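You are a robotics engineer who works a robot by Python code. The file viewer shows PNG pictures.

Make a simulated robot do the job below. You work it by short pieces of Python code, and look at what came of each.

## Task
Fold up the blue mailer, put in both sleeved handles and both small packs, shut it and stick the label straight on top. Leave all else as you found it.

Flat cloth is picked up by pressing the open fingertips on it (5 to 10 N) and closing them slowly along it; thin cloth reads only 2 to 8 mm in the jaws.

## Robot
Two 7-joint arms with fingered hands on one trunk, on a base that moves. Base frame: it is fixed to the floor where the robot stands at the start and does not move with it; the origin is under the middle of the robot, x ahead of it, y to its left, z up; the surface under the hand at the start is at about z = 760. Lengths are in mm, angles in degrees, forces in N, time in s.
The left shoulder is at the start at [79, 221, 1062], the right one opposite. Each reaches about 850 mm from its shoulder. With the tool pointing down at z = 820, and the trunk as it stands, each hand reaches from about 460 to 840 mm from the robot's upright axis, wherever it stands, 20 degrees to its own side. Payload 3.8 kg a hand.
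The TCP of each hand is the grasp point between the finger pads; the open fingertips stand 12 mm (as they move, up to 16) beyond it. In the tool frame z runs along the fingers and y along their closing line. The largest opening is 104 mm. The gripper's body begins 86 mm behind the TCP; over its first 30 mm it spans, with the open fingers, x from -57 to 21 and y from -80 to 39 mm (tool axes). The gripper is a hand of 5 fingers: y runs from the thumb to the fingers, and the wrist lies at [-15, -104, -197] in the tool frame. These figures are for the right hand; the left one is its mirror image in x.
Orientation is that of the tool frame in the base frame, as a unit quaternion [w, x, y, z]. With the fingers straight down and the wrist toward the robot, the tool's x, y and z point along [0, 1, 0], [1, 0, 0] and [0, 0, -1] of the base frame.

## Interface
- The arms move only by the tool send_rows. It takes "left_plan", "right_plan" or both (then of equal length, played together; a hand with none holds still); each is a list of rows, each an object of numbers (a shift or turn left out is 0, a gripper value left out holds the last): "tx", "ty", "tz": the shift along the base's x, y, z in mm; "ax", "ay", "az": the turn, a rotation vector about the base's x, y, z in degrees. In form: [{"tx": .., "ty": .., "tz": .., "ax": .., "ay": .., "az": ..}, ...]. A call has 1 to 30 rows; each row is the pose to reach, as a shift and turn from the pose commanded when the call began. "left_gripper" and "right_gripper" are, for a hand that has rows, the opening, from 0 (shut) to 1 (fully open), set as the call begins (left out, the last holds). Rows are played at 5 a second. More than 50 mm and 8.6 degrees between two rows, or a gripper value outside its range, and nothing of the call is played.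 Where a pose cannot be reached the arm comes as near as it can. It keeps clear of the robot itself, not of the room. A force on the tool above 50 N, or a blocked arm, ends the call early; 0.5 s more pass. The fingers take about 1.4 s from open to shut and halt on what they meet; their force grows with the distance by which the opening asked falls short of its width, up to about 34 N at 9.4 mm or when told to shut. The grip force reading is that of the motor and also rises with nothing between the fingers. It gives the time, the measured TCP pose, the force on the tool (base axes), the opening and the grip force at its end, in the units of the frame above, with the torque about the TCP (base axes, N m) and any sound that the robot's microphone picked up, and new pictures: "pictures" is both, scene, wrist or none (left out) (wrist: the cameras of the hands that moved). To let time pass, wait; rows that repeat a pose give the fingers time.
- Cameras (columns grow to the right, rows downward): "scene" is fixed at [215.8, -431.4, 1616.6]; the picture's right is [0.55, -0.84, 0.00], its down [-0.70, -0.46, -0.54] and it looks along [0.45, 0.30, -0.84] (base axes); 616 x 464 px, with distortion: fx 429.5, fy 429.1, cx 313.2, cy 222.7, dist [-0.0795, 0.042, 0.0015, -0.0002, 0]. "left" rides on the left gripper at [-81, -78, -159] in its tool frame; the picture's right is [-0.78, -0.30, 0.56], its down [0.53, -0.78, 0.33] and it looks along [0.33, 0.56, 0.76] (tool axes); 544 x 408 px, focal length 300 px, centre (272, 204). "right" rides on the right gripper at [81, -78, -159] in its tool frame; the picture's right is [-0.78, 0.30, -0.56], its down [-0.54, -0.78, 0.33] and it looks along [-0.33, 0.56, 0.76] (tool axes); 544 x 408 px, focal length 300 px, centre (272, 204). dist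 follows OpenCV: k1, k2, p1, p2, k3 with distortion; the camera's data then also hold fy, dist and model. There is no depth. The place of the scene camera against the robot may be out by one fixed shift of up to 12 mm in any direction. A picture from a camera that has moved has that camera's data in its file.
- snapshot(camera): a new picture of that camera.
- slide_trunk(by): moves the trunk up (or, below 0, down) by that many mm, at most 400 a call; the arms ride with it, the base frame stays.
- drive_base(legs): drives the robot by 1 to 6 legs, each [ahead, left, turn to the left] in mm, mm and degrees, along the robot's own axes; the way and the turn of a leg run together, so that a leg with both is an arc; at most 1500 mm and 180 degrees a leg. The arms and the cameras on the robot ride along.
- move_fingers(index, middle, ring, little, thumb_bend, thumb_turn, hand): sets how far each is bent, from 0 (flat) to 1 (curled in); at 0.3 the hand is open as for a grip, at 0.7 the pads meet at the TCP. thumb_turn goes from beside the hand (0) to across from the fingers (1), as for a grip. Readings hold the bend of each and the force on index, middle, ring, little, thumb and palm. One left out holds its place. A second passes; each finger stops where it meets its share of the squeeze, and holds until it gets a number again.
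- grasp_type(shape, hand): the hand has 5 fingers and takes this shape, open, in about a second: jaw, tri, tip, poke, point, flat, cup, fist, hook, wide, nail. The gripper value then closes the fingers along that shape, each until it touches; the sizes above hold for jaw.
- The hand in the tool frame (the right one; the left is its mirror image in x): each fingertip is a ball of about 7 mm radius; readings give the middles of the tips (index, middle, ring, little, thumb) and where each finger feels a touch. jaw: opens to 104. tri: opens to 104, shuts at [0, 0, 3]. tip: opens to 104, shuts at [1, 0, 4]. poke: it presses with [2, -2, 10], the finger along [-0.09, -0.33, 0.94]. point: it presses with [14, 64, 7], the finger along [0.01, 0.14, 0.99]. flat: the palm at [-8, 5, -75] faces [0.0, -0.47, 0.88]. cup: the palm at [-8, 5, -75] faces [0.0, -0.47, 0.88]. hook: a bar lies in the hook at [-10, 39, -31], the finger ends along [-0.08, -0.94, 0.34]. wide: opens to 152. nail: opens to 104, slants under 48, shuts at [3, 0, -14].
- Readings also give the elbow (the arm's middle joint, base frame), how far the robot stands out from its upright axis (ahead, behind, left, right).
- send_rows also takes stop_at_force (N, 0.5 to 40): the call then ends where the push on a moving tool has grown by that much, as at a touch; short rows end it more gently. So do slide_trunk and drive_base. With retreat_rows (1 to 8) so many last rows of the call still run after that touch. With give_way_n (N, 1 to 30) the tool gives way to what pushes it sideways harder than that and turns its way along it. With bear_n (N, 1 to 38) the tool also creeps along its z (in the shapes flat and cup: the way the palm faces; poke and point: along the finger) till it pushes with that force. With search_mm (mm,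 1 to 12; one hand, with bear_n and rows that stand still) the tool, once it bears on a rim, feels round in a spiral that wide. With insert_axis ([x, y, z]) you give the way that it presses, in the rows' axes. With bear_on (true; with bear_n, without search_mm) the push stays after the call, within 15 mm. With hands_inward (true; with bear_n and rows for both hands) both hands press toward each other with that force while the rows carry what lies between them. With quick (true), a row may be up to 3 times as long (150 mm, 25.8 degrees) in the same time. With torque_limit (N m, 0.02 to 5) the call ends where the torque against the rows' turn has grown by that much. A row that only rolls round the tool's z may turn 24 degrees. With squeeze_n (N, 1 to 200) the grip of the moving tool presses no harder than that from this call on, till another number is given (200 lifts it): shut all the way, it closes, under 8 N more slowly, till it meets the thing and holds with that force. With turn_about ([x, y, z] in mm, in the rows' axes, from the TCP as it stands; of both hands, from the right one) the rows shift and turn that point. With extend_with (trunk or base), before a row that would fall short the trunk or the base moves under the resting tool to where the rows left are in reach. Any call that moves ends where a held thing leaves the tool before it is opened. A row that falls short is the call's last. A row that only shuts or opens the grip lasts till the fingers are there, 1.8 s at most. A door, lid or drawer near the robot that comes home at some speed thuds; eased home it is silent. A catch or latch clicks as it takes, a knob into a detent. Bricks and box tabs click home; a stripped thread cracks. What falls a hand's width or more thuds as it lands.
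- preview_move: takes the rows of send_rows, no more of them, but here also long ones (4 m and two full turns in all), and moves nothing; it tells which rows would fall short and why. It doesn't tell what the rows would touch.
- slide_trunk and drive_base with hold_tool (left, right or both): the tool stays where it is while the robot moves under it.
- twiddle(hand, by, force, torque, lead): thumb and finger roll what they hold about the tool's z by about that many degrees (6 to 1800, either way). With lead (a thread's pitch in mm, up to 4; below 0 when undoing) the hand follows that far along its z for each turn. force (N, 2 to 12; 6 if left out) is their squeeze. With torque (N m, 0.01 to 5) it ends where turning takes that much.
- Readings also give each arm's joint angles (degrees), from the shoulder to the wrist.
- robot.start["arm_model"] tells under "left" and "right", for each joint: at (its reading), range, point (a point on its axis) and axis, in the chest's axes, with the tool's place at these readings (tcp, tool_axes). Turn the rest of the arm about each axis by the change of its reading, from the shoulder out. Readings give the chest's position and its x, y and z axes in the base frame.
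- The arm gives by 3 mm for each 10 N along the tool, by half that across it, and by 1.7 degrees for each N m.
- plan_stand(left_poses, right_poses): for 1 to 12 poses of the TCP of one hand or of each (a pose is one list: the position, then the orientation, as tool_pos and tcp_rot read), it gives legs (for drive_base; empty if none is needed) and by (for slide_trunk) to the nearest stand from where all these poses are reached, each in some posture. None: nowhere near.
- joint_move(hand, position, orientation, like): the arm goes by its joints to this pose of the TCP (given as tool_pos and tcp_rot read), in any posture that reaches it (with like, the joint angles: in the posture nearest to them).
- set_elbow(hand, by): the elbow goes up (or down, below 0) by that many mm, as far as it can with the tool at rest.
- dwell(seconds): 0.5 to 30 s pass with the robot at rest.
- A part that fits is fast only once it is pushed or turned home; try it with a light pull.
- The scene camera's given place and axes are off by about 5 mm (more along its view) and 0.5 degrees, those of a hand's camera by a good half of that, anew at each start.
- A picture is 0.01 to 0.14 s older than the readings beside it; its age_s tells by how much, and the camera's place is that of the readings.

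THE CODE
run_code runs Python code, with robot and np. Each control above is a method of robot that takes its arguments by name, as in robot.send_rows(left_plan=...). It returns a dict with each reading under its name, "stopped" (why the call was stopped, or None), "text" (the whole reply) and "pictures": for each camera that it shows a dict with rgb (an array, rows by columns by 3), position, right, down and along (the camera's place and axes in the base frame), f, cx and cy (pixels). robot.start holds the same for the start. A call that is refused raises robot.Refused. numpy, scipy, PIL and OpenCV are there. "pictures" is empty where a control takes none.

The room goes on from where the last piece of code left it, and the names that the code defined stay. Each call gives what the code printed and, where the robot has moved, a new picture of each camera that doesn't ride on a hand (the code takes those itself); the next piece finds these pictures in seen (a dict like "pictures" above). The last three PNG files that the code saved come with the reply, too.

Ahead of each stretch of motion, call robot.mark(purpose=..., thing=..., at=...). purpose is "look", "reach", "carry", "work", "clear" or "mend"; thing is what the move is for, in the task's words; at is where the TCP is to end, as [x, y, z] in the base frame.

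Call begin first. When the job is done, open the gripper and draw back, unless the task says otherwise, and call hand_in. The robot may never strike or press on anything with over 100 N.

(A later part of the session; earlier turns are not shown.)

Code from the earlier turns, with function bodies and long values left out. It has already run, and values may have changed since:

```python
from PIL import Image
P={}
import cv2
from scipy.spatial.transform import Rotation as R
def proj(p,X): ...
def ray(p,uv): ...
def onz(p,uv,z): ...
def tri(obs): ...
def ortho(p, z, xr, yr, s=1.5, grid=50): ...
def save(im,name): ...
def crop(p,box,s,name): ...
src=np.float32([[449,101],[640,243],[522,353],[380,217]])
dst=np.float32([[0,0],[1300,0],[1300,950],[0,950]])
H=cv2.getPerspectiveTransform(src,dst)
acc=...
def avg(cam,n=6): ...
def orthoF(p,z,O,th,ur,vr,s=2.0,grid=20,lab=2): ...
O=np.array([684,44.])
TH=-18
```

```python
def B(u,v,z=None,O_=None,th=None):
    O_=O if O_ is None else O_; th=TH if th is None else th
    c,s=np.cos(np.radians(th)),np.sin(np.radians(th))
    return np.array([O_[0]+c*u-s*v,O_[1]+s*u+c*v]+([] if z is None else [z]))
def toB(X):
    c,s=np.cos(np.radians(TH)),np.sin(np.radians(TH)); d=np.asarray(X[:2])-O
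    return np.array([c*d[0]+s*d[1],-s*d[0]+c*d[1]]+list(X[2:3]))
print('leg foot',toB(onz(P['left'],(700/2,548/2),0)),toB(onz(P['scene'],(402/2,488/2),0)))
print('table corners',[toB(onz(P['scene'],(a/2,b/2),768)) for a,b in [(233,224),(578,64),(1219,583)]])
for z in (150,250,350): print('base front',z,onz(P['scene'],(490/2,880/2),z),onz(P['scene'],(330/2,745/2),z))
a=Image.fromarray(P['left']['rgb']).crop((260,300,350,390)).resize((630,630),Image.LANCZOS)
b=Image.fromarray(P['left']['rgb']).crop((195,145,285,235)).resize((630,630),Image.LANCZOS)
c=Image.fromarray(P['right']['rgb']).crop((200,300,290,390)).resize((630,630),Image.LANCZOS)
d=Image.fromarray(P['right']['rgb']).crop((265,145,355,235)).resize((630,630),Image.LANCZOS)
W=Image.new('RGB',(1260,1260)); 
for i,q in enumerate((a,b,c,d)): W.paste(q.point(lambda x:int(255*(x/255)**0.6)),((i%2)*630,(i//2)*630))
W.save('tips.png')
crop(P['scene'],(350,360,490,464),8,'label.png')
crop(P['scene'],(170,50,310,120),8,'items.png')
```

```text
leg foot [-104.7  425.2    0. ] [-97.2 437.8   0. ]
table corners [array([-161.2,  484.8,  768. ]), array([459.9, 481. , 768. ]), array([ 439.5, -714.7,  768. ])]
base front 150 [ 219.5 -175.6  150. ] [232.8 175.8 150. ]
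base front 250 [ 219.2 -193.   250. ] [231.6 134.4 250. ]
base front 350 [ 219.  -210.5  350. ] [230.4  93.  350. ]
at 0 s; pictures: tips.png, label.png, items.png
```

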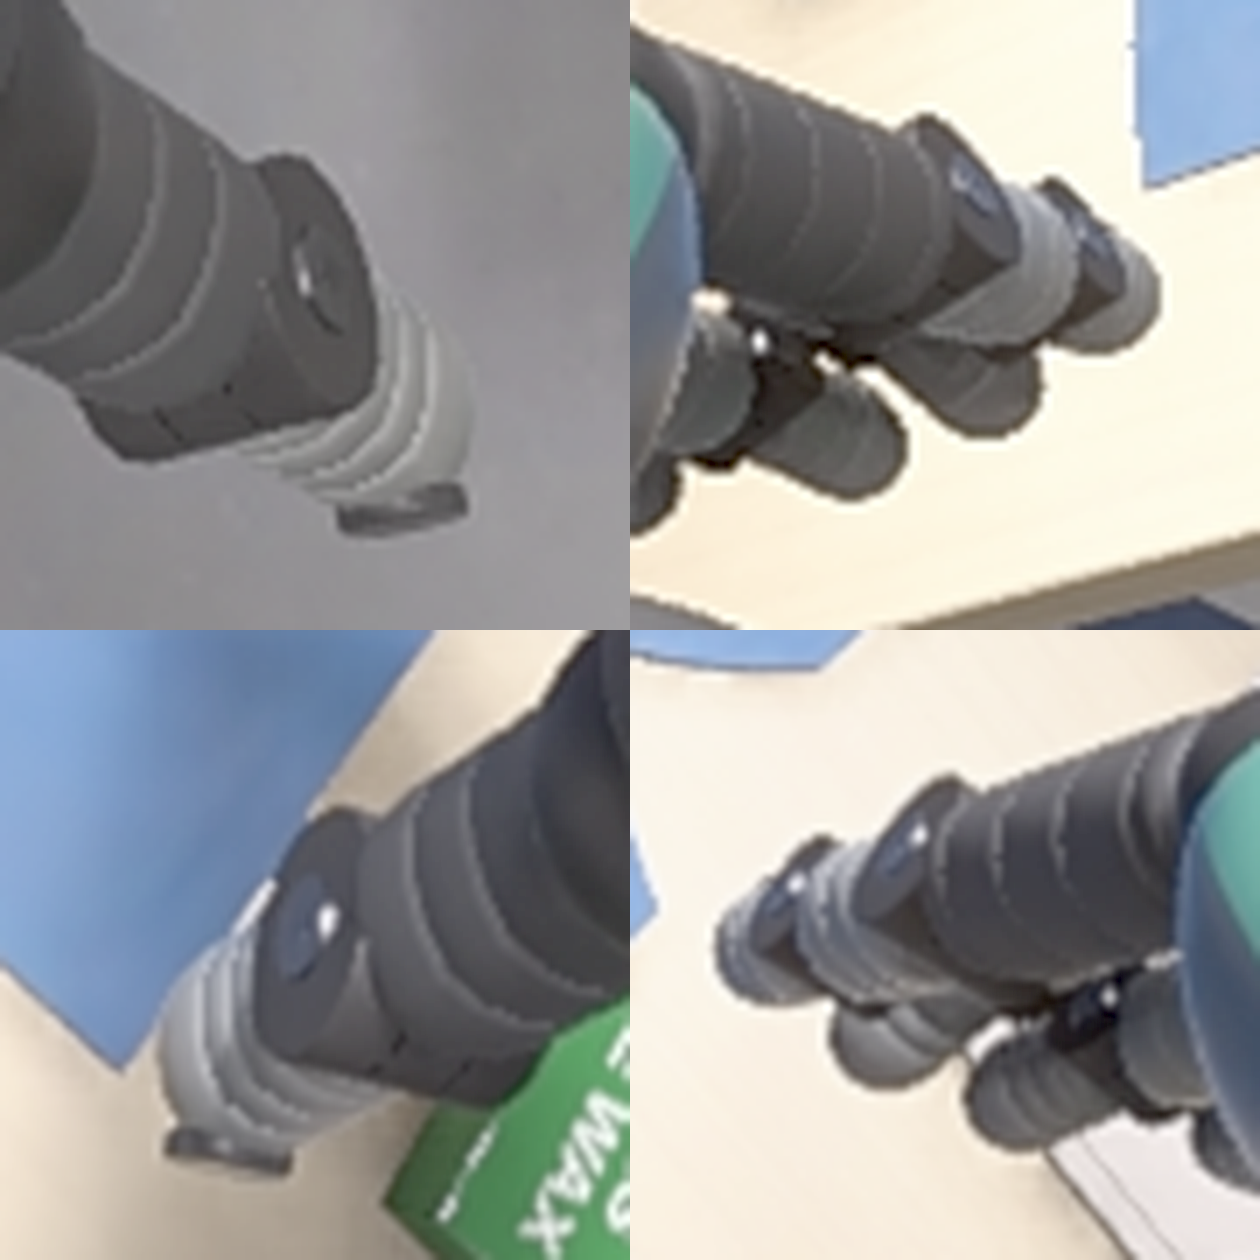

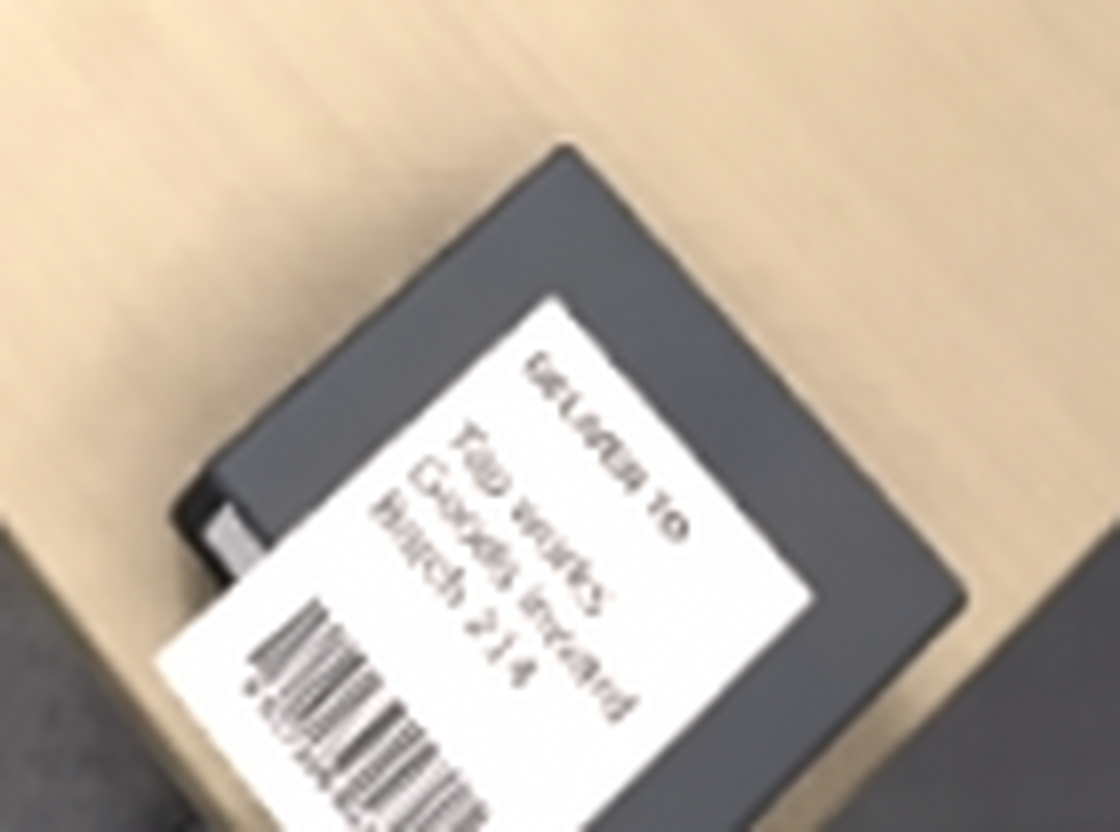

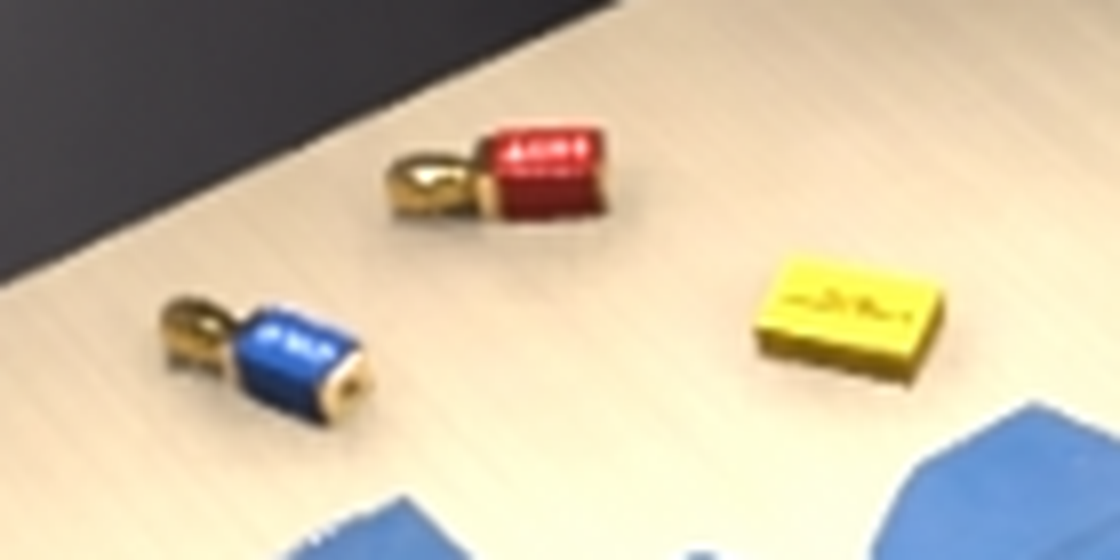

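```python
AM=robot.start['arm_model']
LAST=dict(robot.start)
def q2R(q): return R.from_quat([q[1],q[2],q[3],q[0]])
def R2q(r): q=r.as_quat(); return [float(q[3]),float(q[0]),float(q[1]),float(q[2])]
R0=R.from_matrix(np.array([[0,1,0],[1,0,0],[0,0,-1.]]).T)
def ori(yaw=0,pitch=0,roll=0,th=None):
    # yaw: about vertical from the box's u axis; pitch: fingers lean toward tool +y; roll: fingers lean to the left (tool +x)
    th=TH if th is None else th
    return R.from_euler('z',th+yaw,degrees=True)*R.from_euler('x',roll,degrees=True)*R.from_euler('y',-pitch,degrees=True)*R0
def fk(h,q):
    m=AM[h]; Rm=np.eye(3); t=np.zeros(3); pts=[];axs=[]
    for i in range(7):
        a=np.array(m['axis'][i]);a/=np.linalg.norm(a);p=np.array(m['point'][i])
        pts.append(Rm@p+t);axs.append(Rm@a)
        Ri=R.from_rotvec(a*np.radians(q[i]-m['at'][i])).as_matrix()
        t=t+Rm@(p-Ri@p);Rm=Rm@Ri
    return Rm@np.array(m['tcp'])+t,Rm@np.array(m['tool_axes']).T,np.array(pts),np.array(axs)
from scipy.optimize import least_squares
def ik(h,pos,rot,chest,q0=None,w=0.02):
    cp,cR=chest; p=cR.T@(np.asarray(pos)-cp); Rt=cR.T@rot.as_matrix()
    rg=np.array(AM[h]['range']); q0=np.array(AM['right']['at']) if q0 is None else np.array(q0)
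    q0=np.clip(q0,rg[:,0]+1.1,rg[:,1]-1.1)
    def f(q):
        a,b,_,_=fk(h,q); return np.r_[a-p,R.from_matrix(b@Rt.T).as_rotvec()*200,w*(q-q0)]
    s=least_squares(f,q0,bounds=(rg[:,0]+1,rg[:,1]-1),max_nfev=60)
    r=f(s.x); return s.x,np.linalg.norm(r[:3]),np.degrees(np.linalg.norm(r[3:6])/200)
def chest_at(u,v,dz=0,hd=0):
    Rz=R.from_euler('z',TH+hd,degrees=True).as_matrix()
    return B(u,v,0)+Rz@np.array([41.4,3,1071.8+dz]),Rz@np.array(robot.start['chest axes']).T
tests=[('front scoop',(-130,-60,790),(0,35,0)),('front scoop down',(-150,-60,775),(0,10,0)),('floor',(-20,-30,772),(0,0,0)),('floor yaw',(-20,-30,772),(45,0,0)),('floor yaw90',(0,-90,790),(90,0,0)),
 ('back ear',(150,-150,772),(0,-10,0)),('back ear y',(120,-190,772),(70,20,0)),('side',(0,-270,790),(90,30,0)),('side up',(0,-100,900),(90,30,0)),('lid top',(90,-60,1030),(0,30,0)),('lid top2',(90,-120,950),(70,40,0))]
for u in (-600,-650,-700):
  for dz in (0,80):
    ch=chest_at(u,0,dz); print('u',u,'dz',dz)
    for n,p,o in tests:
        q,e,ea=ik('right',B(*p),ori(*o),ch); print('   ',n,q,round(e,1),round(ea,1))
```

```text
u -600 dz 0
    front scoop [ 22.3  34.5 -54.2 135.  -37.  -75.2  64.6] 0.0 0.0
    front scoop down [ 25.4  24.3 -43.2 134.7  -9.  -93.2  47.2] 0.0 0.0
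    floor [ 45.6   8.  -36.2 100.7   3.2 -91.7  36.9] 0.0 0.0
    floor yaw [ 46.6  11.8 -27.5  96.3  34.8 -82.7 -10.9] 0.0 0.0
    floor yaw90 [  60.     8.   -14.9   70.5   54.6 -101.8  -66.1] 0.0 0.0
    back ear [ 79.4   2.2 -22.8  35.3  16.4 -71.6  11.7] 0.0 0.0
    back ear y [ 84.7  12.9  -6.5  11.2  68.2 -77.9 -92.1] 2.4 0.7
    side [  67.2   19.6   14.7   37.3   65.6 -113.5  -97.2] 0.0 0.0
    side up [  62.1    3.5    7.8   70.3   69.5 -108.7  -66.5] 0.0 0.0
    lid top [ 69.4   7.3 -30.1  97.8   0.4 -84.1  30.8] 0.0 0.0
    lid top2 [ 68.8   4.   13.   61.5  66.8 -91.  -63.9] 0.0 0.0
u -600 dz 80
    front scoop [ 20.2  35.8 -59.2 123.6 -45.5 -67.9  77.4] 0.0 0.0
    front scoop down [ 18.1  26.6 -45.2 126.4 -14.9 -79.3  52.2] 0.0 0.0
    floor [ 39.6   8.9 -38.1  94.4  -0.2 -80.   39. ] 0.0 0.0
    floor yaw [ 41.2  12.7 -30.   89.9  33.6 -71.3 -14.4] 0.0 0.0
    floor yaw90 [ 55.4   7.5 -15.9  64.   52.7 -93.6 -73.6] 0.0 0.0
    back ear [ 83.2  -2.4 -22.4  12.5  16.3 -53.8   8.8] 0.8 0.2
    back ear y [ 78.2  14.2 -27.5  11.1  91.6 -68.7 -98.3] 13.1 4.0
    side [  74.1   23.3   -6.7   11.3   78.8 -101.8 -114.9] 4.0 1.3
    side up [  56.2    3.9    7.2   65.5   68.  -104.5  -76.5] 0.0 0.0
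    lid top [ 59.    9.9 -32.3 100.   -3.9 -76.2  34.4] 0.0 0.0
    lid top2 [ 63.2   3.5  14.3  57.2  67.1 -88.2 -73.5] 0.0 0.0
u -650 dz 0
    front scoop [ 24.8  29.3 -48.1 127.6 -31.9 -69.7  60. ] 0.0 0.0
    front scoop down [ 30.1  20.4 -39.5 125.9  -5.5 -89.8  43.4] 0.0 0.0
    floor [ 52.    4.7 -34.4  88.2   4.4 -86.3  34.1] 0.0 0.0
    floor yaw [ 53.7   7.5 -25.9  82.3  34.9 -79.6 -16.6] 0.0 0.0
    floor yaw90 [ 71.9   3.5 -12.8  48.2  50.1 -97.4 -75.2] 0.0 0.0
    back ear [ 92.1  -0.7 -42.7  11.   36.5 -54.6  10.2] 18.2 5.0
    back ear y [ 85.7  12.8 -19.2  11.1  79.9 -69.3 -91.6] 24.7 7.5
    side [  83.6   23.9  -19.    10.9   89.1 -100.8 -107.4] 12.9 4.0
    side up [  74.5    3.9    7.9   47.8   65.  -104.9  -76.2] 0.0 0.0
    lid top [ 74.5   4.9 -29.5  84.3   1.  -76.2  29.6] 0.0 0.0
    lid top2 [ 84.8   5.5  14.7  31.9  63.4 -85.7 -76.6] 0.1 0.0
u -650 dz 80
    front scoop [ 22.1  30.5 -52.6 116.8 -41.  -61.7  72.5] 0.0 0.0
    front scoop down [ 23.2  22.1 -41.6 118.2 -10.9 -76.6  47.7] 0.0 0.0
    floor [ 46.6   5.  -36.1  81.6   1.4 -75.1  36. ] 0.0 0.0
    floor yaw [ 48.9   7.5 -27.7  75.4  34.4 -68.9 -20.7] 0.0 0.0
    floor yaw90 [ 69.6   1.9 -12.   37.9  47.7 -88.7 -83.8] 0.0 0.0
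    back ear [ 84.1  -1.5 -31.8  11.   24.4 -46.   10.4] 28.0 6.9
    back ear y [ 79.4  12.9 -29.5  10.9  92.5 -61.5 -97.9] 36.1 10.4
    side [  76.7   23.5  -23.    11.    93.6  -93.8 -113.9] 23.1 7.4
    side up [  70.7    4.1    8.1   40.6   63.3 -100.5  -86.6] 0.0 0.0
    lid top [ 64.8   6.9 -31.5  86.6  -2.9 -69.2  33.1] 0.0 0.0
    lid top2 [ 83.9   6.4  17.6  19.5  62.7 -81.7 -89.3] 0.2 0.0
u -700 dz 0
    front scoop [ 28.5  24.2 -43.6 119.  -27.9 -64.6  56. ] 0.0 0.0
    front scoop down [ 35.4  16.8 -36.9 116.2  -2.9 -86.   40.1] 0.0 0.0
    floor [ 59.4   1.1 -32.7  73.3   5.5 -79.8  31.3] 0.0 0.0
    floor yaw [ 62.2   2.8 -23.6  65.1  34.8 -75.  -23.2] 0.0 0.0
    floor yaw90 [ 92.3   1.2 -33.8  11.3  70.1 -82.6 -87.7] 7.7 2.4
    back ear [ 91.7  -0.2 -46.5  11.   38.9 -47.1  11.6] 46.2 11.7
    back ear y [ 86.4  11.7 -23.   10.9  82.9 -61.5 -91.6] 48.9 14.1
    side [  85.4   23.7  -30.5   11.    99.5  -92.7 -107. ] 33.0 10.5
    side up [ 94.8   8.9 -24.5  11.1  92.3 -91.7 -91.3] 7.9 2.5
    lid top [ 81.1   1.7 -29.   68.1   1.7 -67.3  28.4] 0.0 0.0
    lid top2 [ 95.7   9.8 -12.6  11.   89.7 -72.7 -85.4] 17.8 5.5
u -700 dz 80
    front scoop [ 25.3  24.9 -47.3 108.8 -37.3 -55.9  67.8] 0.0 0.0
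    front scoop down [ 29.1  17.9 -38.9 108.8  -7.8 -73.5  43.9] 0.0 0.0
    floor [ 54.9   0.6 -34.2  65.9   2.9 -68.7  33.1] 0.0 0.0
    floor yaw [ 58.4   1.7 -24.3  56.9  34.8 -64.6 -28.3] 0.0 0.0
    floor yaw90 [ 85.8   1.8 -42.9  11.1  79.1 -74.  -92.1] 14.3 4.5
    back ear [ 83.7  -1.5 -28.6  11.   20.3 -39.8  11.2] 58.7 13.0
    back ear y [ 80.4  12.  -35.   11.   97.2 -54.  -97.5] 61.7 16.6
    side [  78.9   23.   -33.7   10.8  103.2  -86.1 -113.3] 42.6 13.6
    side up [ 87.7   8.4 -21.6  10.8  89.5 -87.6 -98.1] 12.5 4.0
    lid top [ 71.9   3.4 -30.8  70.7  -2.1 -61.1  31.9] 0.0 0.0
    lid top2 [ 88.8   9.6 -13.8  11.   93.3 -69.6 -92.5] 21.9 6.7
at 0 s; pictures: none, as the robot has not moved
```

```python
def upd(r):
    for k,v in r.items():
        if k not in('pictures','text'): LAST[k]=v
    return r
def show(r,hands=('left','right')):
    print('t',r.get('time_s'),'stopped',r.get('stopped'),{k:r[k] for k in r if 'sound' in k or 'heard' in k})
    for h in hands:
        if h+'_tool_pos' not in r: continue
        F=np.array(r[h+'_force']); Fb=R.from_euler('z',-TH,degrees=True).apply(F)
        print(' ',h,'box',toB(r[h+'_tool_pos']),'F(box)',Fb,'T',r[h+'_ft_torque'],'w',r[h+'_width'],'ff',r[h+'_finger forces'],'elb',toB(r[h+'_elbow']))
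def leg_to(xy,hd):
    x,y,h=LAST['robot x, y, heading']; d=R.from_euler('z',-h,degrees=True).apply([xy[0]-x,xy[1]-y,0])[:2]
    t=np.radians(hd-h)
    if abs(t)<1e-4: return [float(d[0]),float(d[1]),0.]
    V=np.array([[np.sin(t),-(1-np.cos(t))],[1-np.cos(t),np.sin(t)]])/t
    a=np.linalg.solve(V,d); return [float(a[0]),float(a[1]),float(hd-h)]
lg=leg_to(B(-570,0),TH); print(lg)
robot.mark(purpose='reach',thing='blue mailer',at=B(12,-137,914).tolist())
r=upd(robot.drive_base(legs=[lg])); print(r['text'])
print(toB(r['robot x, y, heading'][:2]))
for c in P: P[c]=avg(c,4)
print({k:v for k,v in P['scene'].items() if k!='rgb'})
for c in ('left','right'): crop(P[c],(0,0,544,408),2,c+'.png')
```

```text
[105.75814607509768, 243.71905111145122, -17.9]
time_s: 2.2
left_tool_pos: [652.1, 339.8, 973.9]
left_tcp_rot: [-0.001, 0.809, 0.588, -0.002]
left_force: [-0.8, 0.0, 0.0]
left_ft_torque: [0.01, -0.02, -0.01]
left_width: 103.5
left_grip_force: 0.0
left_shape: jaw
left_bend: [0.3, 0.3, 0.3, 0.3, 0.3, 0.97]
left_finger forces: [0.1, 0.0, 0.0, 0.0, 0.0, 0.0]
left_fingertips: [[-6.1, 57.7, 3.1], [10.5, 58.5, 4.0], [28.1, 60.5, -0.2], [42.9, 57.0, -18.6], [0.0, -59.0, 1.6]]
left_joint angles: [47.6, 48.5, -0.5, 135.1, 55.5, -114.9, 36.2]
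left_elbow: [475.5, 579.0, 918.2]
right_tool_pos: [652.6, -84.3, 913.1]
right_tcp_rot: [-0.001, 0.809, 0.588, -0.001]
right_force: [-0.1, 0.6, -0.3]
right_ft_torque: [-0.05, 0.04, 0.01]
right_width: 103.5
right_grip_force: 0.0
right_shape: jaw
right_bend: [0.3, 0.3, 0.3, 0.3, 0.3, 0.97]
right_finger forces: [0.0, 0.0, 0.0, 0.0, 0.0, 0.0]
right_fingertips: [[5.9, 57.3, 3.1], [-10.6, 58.1, 4.2], [-28.1, 58.6, 0.3], [-42.9, 56.7, -18.9], [0.1, -59.3, 2.4]]
right_joint angles: [56.6, 14.6, -20.8, 110.1, 16.5, -109.5, 25.7]
right_elbow: [333.7, -133.8, 869.4]
trunk travel left (down, up): [-150.0, 306.0]
robot x, y, heading: [142.7, 225.9, -18.0]
stands out: [656.0, 377.0, 520.0, 349.0]
chest position: [181.7, 213.2, 1071.3]
chest axes: [[0.9225, -0.2992, -0.2437], [0.3083, 0.9513, -0.001], [0.2321, -0.0742, 0.9699]]
[-571.     5.7]
{'position': array([ 215.8, -431.4, 1616.6]), 'right': array([ 0.5, -0.8,  0. ]), 'down': array([-0.7, -0.5, -0.5]), 'along': array([ 0.5,  0.3, -0.8]), 'f': 429.5, 'cx': 313.2, 'cy': 222.7, 'fy': 429.1, 'dist': array([-0.1,  0. ,  0. , -0. ,  0. ]), 'model': 'radial', 'age_s': 0.04}
at 2 s; pictures: scene, left.png, right.png
```

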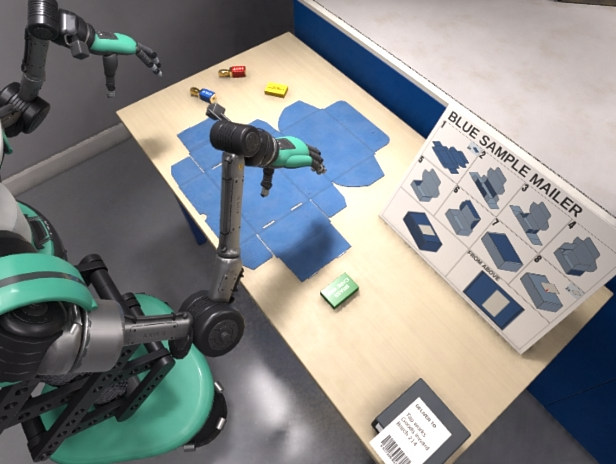

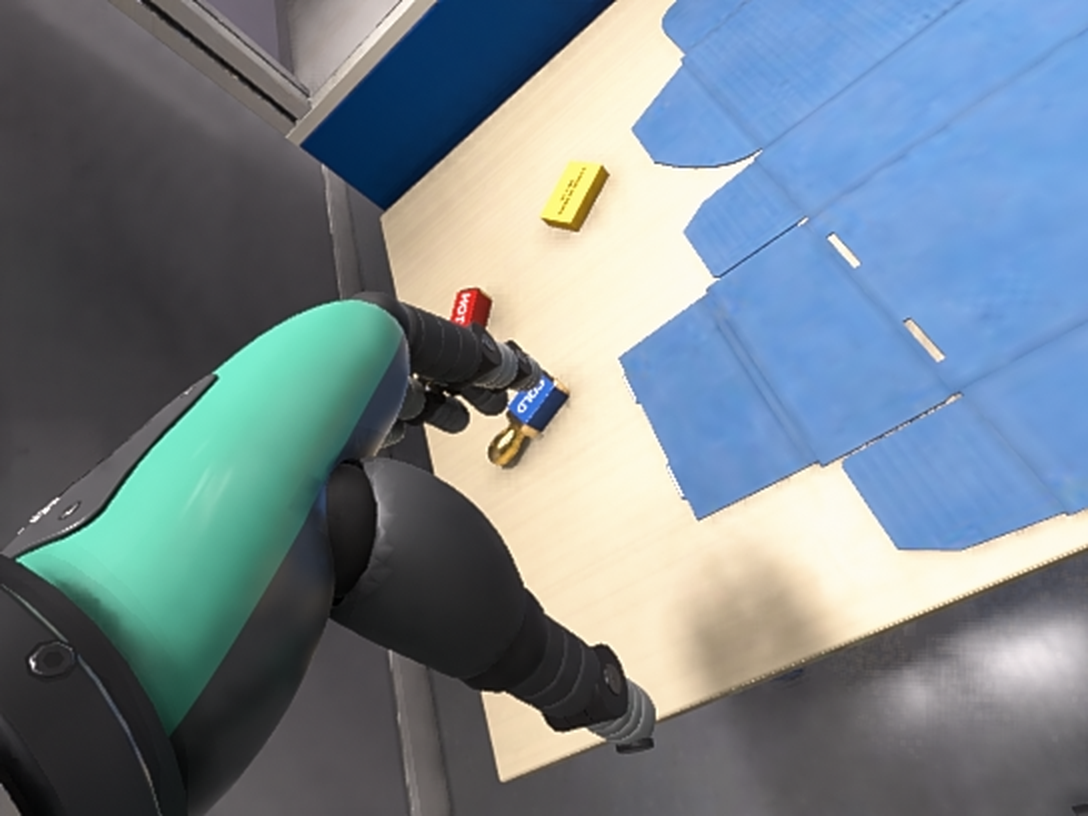

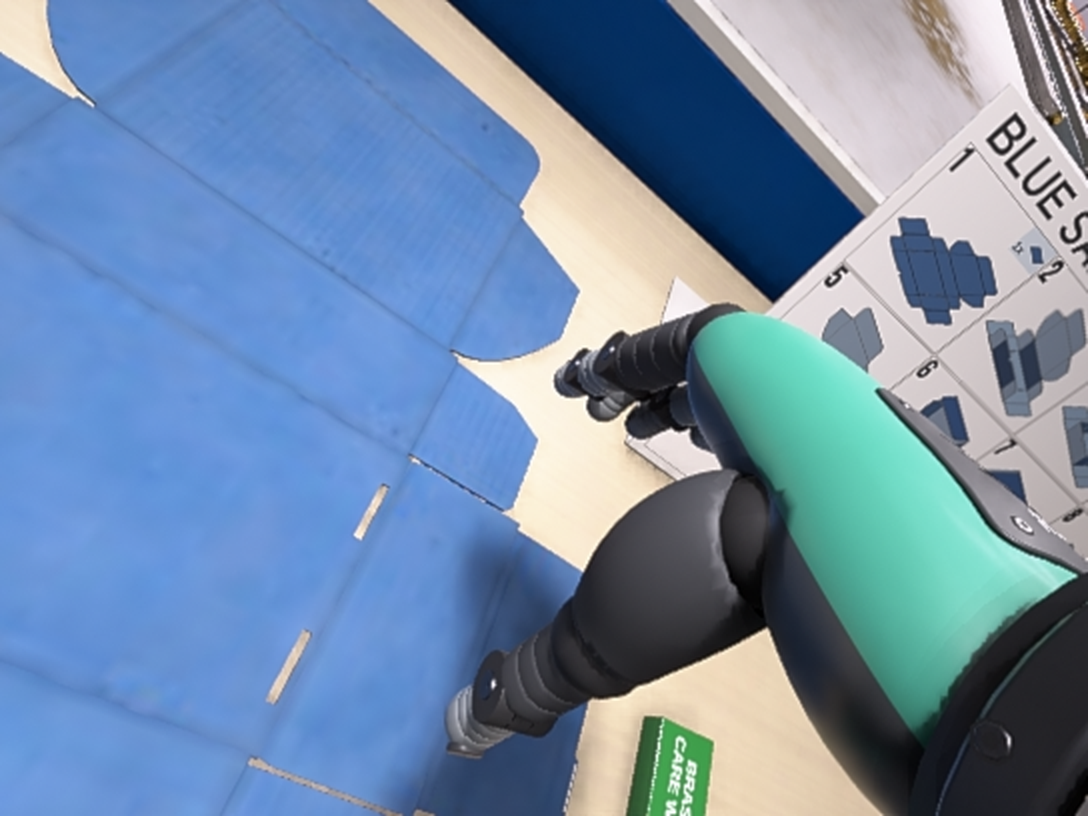

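```python
P1={c:P[c] for c in P}
robot.mark(purpose='reach',thing='blue mailer',at=B(-130,-60,790).tolist())
r=upd(robot.grasp_type(shape='nail',hand='right')); print(r['text'])
P['right']=avg('right',4);P['scene']=avg('scene',4)
crop(P['right'],(0,0,544,408),2,'right.png')
crop(P['scene'],(230,120,350,220),8,'s.png')
a=orthoF(P1['left'],761,O,TH,(-190,330),(-10,310),2.0);b=orthoF(P1['right'],761,O,TH,(-190,330),(-310,150),2.0)
save(np.hstack([a,b]),'f.png')
```

```text
time_s: 3.1
left_tool_pos: [651.4, 337.8, 973.6]
left_tcp_rot: [0.0, 0.809, 0.588, 0.0]
left_force: [0.0, 0.6, -0.5]
left_ft_torque: [-0.01, 0.0, -0.01]
left_width: 103.5
left_grip_force: 0.1
left_shape: jaw
left_bend: [0.3, 0.3, 0.3, 0.3, 0.3, 0.97]
left_finger forces: [0.0, 0.0, 0.0, 0.1, 0.0, 0.1]
left_fingertips: [[-6.1, 57.7, 3.1], [10.5, 58.5, 4.0], [28.1, 60.5, -0.2], [42.9, 57.0, -18.6], [0.0, -59.0, 1.6]]
left_joint angles: [47.6, 48.5, -0.5, 135.1, 55.5, -114.9, 36.2]
left_elbow: [475.8, 580.2, 913.5]
right_tool_pos: [650.6, -85.8, 913.5]
right_tcp_rot: [0.0, 0.809, 0.588, -0.001]
right_force: [0.5, 0.0, -0.2]
right_ft_torque: [0.03, 0.02, 0.0]
right_width: 97.8
right_grip_force: 0.1
right_shape: nail
right_bend: [0.31, 0.92, 0.92, 0.92, 0.33, 0.97]
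right_finger forces: [0.1, 0.0, 0.0, 0.0, 0.0, 0.0]
right_fingertips: [[0.7, 58.4, 1.6], [-8.6, -3.2, -45.8], [-25.1, -8.1, -50.9], [-35.7, -9.0, -54.6], [0.1, -59.3, 2.4]]
right_joint angles: [56.6, 14.6, -20.8, 110.1, 16.5, -109.5, 25.7]
right_elbow: [334.8, -135.1, 871.4]
trunk travel left (down, up): [-150.0, 306.0]
robot x, y, heading: [142.4, 225.5, -18.0]
stands out: [647.0, 377.0, 519.0, 349.0]
chest position: [180.4, 212.1, 1071.6]
chest axes: [[0.9228, -0.299, -0.243], [0.3082, 0.9513, -0.0001], [0.2312, -0.0748, 0.97]]
at 4 s; pictures: scene, right.png, s.png, f.png
```

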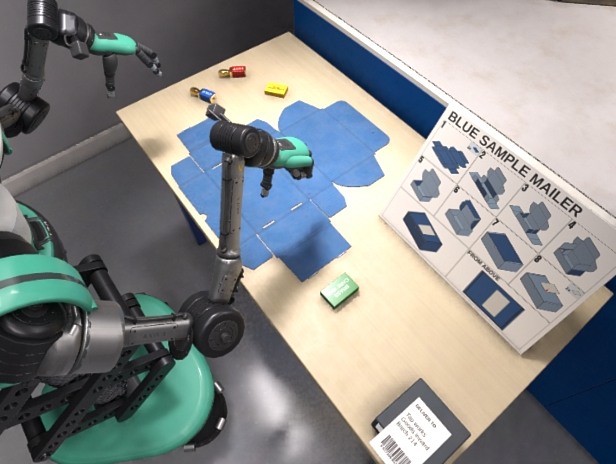

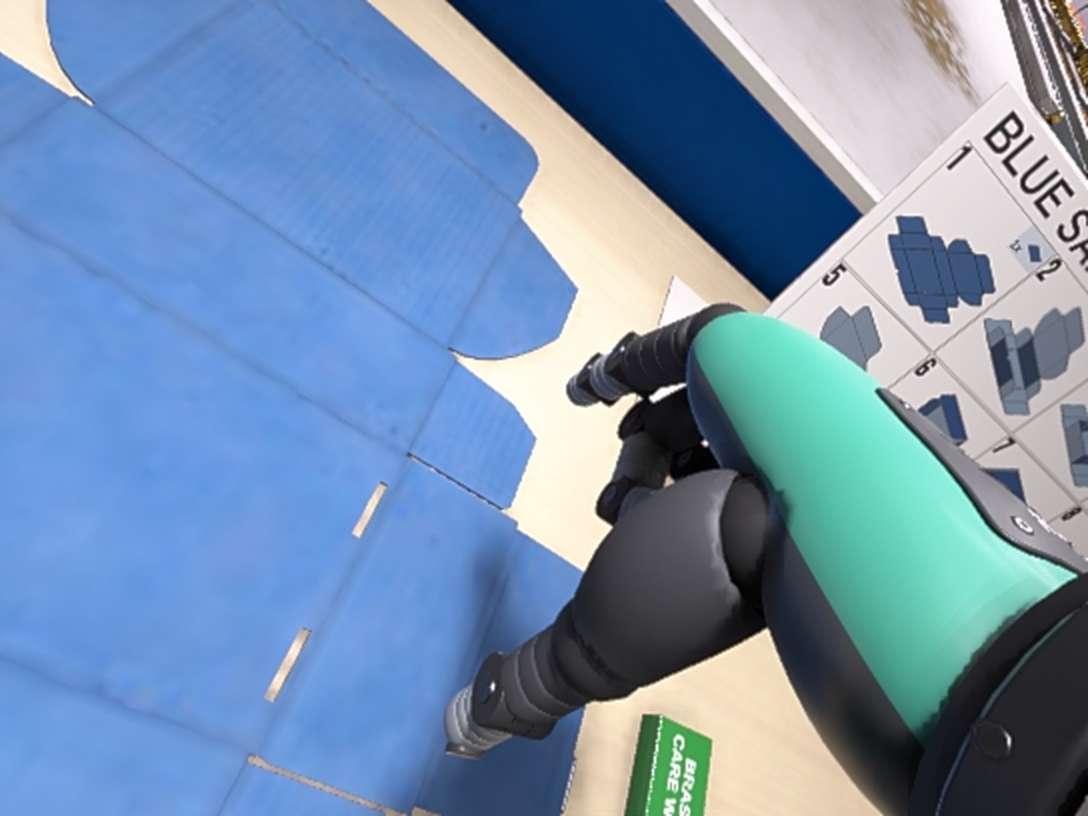

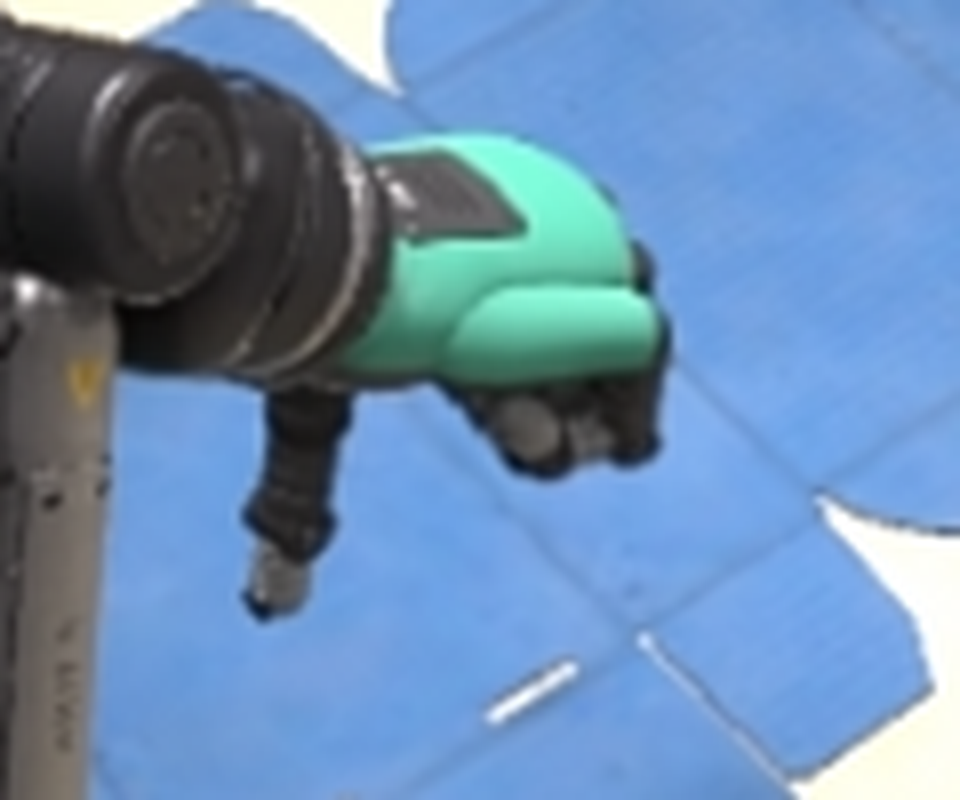

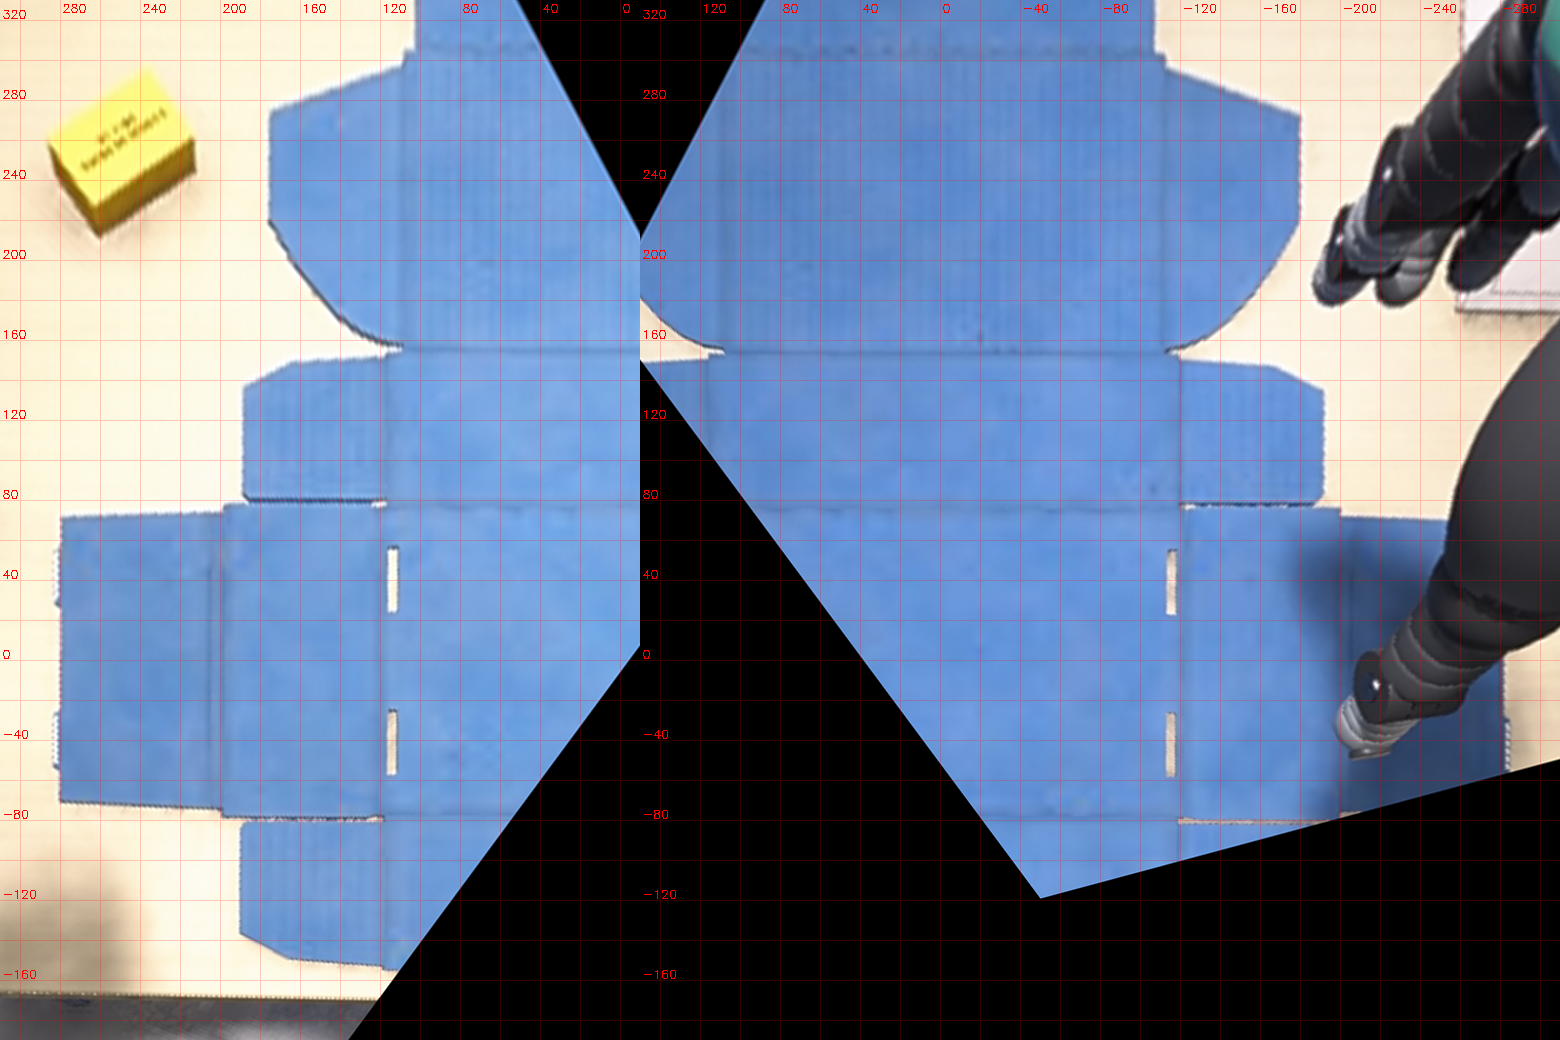

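```python
from scipy.spatial.transform import Slerp, RotationSpline
from scipy.interpolate import CubicSpline, PchipInterpolator
def pose(h): return np.array(LAST[h+'_tool_pos'],float),q2R(LAST[h+'_tcp_rot'])
CMD={h:pose(h) for h in ('left','right')}
def dense(start,wps,ease=True,N=400):
    ps=np.array([start[0]]+[w[0] for w in wps],float); rs=R.concatenate([start[1]]+[w[1] for w in wps])
    seg=[max(np.linalg.norm(ps[i+1]-ps[i])/50,np.degrees((rs[i+1]*rs[i].inv()).magnitude())/8.6,1e-3) for i in range(len(wps))]
    t=np.r_[0,np.cumsum(seg)]
    fp=PchipInterpolator(t,np.array([toB(p) for p in ps])) if len(wps)>1 else None
    fr=Slerp(t,rs)
    def at(s):
        s=min(max(s,0),1)*t[-1]
        return (B(*fp(s)) if fp is not None else ps[0]+(ps[1]-ps[0])*s/t[-1]),fr(s)
    return at,t[-1]
def sample(start,wps,n,ease=True):
    at,L=dense(start,wps); s=np.arange(1,n+1)/n
    if ease: s=0.55*s+0.45*(0.5-0.5*np.cos(np.pi*s))
    return [at(x) for x in s]
def rows(start,poses):
    out=[]
    for p,r in poses:
        d=p-start[0]; a=(r*start[1].inv()).as_rotvec(degrees=True)
        out.append(dict(tx=float(d[0]),ty=float(d[1]),tz=float(d[2]),ax=float(a[0]),ay=float(a[1]),az=float(a[2])))
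    return out
def steps_ok(start,poses,mm=48,deg=8.3):
    q=[start]+list(poses)
    return all(np.linalg.norm(q[i+1][0]-q[i][0])<=mm and np.degrees((q[i+1][1]*q[i][1].inv()).magnitude())<=deg for i in range(len(poses)))
def plan(left=None,right=None,n=None,mm=45,deg=8.3,ease=True):
    W={h:w for h,w in (('left',left),('right',right)) if w is not None}
    k=n or 1
    while True:
        S={h:sample(CMD[h],w,k,ease) for h,w in W.items()}
        if all(steps_ok(CMD[h],S[h],mm,deg) for h in S): return S
        k+=1
def prev(S):
    r=robot.preview_move(**{h+'_plan':rows(CMD[h],S[h]) for h in S}); print('preview',len(list(S.values())[0]),'rows:',r['text'][:600]); return r
def play(S,quiet=False,**kw):
    n=len(list(S.values())[0]); r=None
    for i in range(0,n,30):
        part={h:S[h][i:i+30] for h in S}
        r=upd(robot.send_rows(**{h+'_plan':rows(CMD[h],part[h]) for h in S},**kw))
        kw.pop('left_gripper',None);kw.pop('right_gripper',None)
        for h in S: CMD[h]=part[h][-1] if not r['stopped'] and 'bear_n' not in kw and 'give_way_n' not in kw else pose(h)
        if r['stopped']: break
    if not quiet:
        show(r)
        known=('time_s','left_','right_','trunk travel','robot x','stands out','chest ')
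        for l in r['text'].split('\n'):
            if not l.startswith(known): print('  >>',l)
    return r
def tipW(h,i):
    p,r=pose(h); return toB(p+r.apply(LAST[h+'_fingertips'][i]))
def at_pt(pt_tool,X,rot): return (B(*X)-rot.apply(pt_tool),rot)
def look(*cams,n=3):
    for c in cams: P[c]=avg(c,n)
def full(c,s=2): crop(P[c],(0,0,P[c]['rgb'].shape[1],P[c]['rgb'].shape[0]),s,c+'.png')
Lh=(B(15,42,792),ori(-85,-1,0))
Rw=at_pt([0,-29,-5],(-165,-85,800),ori(0,15,0))
S=plan(left=[(B(-40,140,900),ori(-50,0,0)),Lh],right=[(B(-90,-105,870),ori(0,9,0)),Rw])
prev(S)
```

```text
preview 13 rows: every row is in reach
left fingertips at the last pose, as now bent (base frame): [[692.0, 25.0, 789.0], [709.0, 20.0, 788.0], [725.0, 16.0, 792.0], [740.0, 15.0, 811.0], [724.0, 138.0, 792.0]]
right fingertips at the last pose, as now bent (base frame): [[583.0, -12.0, 816.0], [511.0, 2.0, 847.0], [501.0, -12.0, 855.0], [496.0, -21.0, 860.0], [475.0, 23.0, 786.0]]
at 6 s; pictures: scene
```

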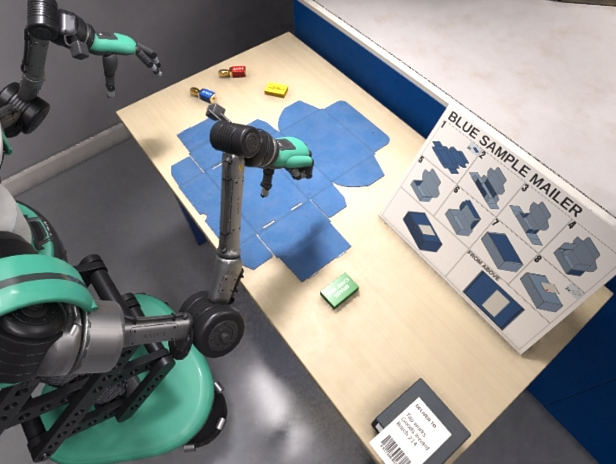

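```python
robot.mark(purpose='reach',thing='blue mailer (front wall)',at=Rw[0].tolist())
r=play(S,right_gripper=0.43)
print(r['right_fingertips'],r['right_joint angles'],r['left_joint angles'])
look('left','right','scene'); full('left');full('right');crop(P['scene'],(130,80,400,300),4,'s.png')
```

```text
t 9.3 stopped None {}
  left box [ 14.8  43.9 793.7] F(box) [ 0.3 -0.  -0.4] T [0.0, 0.0, -0.04] w 103.5 ff [0.1, 0.0, 0.1, 0.0, 0.0, 0.1] elb [-257.7  308.7  909.4]
  right box [-136.2  -85.9  803.2] F(box) [ 0.2 -0.7 -0.7] T [0.02, 0.04, 0.03] w 43.7 ff [0.0, 0.0, 0.1, 0.0, 0.1, 0.0] elb [-448.5 -336.5  800. ]
  >> left joints allow a turn about the tool's z of: [60.0, -130.0]
  >> right joints allow a turn about the tool's z of: [60.0, 0.0]
[[0.7, 28.8, -14.1], [-8.7, -3.3, -47.3], [-24.3, -6.8, -54.8], [-36.4, -7.7, -61.8], [0.9, -29.4, -14.3]] [19.4, 27.7, -38.5, 143.4, -11.6, -91.7, 44.6] [66.5, 19.7, -41.4, 76.8, 73.0, -84.3, -47.8]
at 9 s; pictures: scene, left.png, right.png, s.png
```

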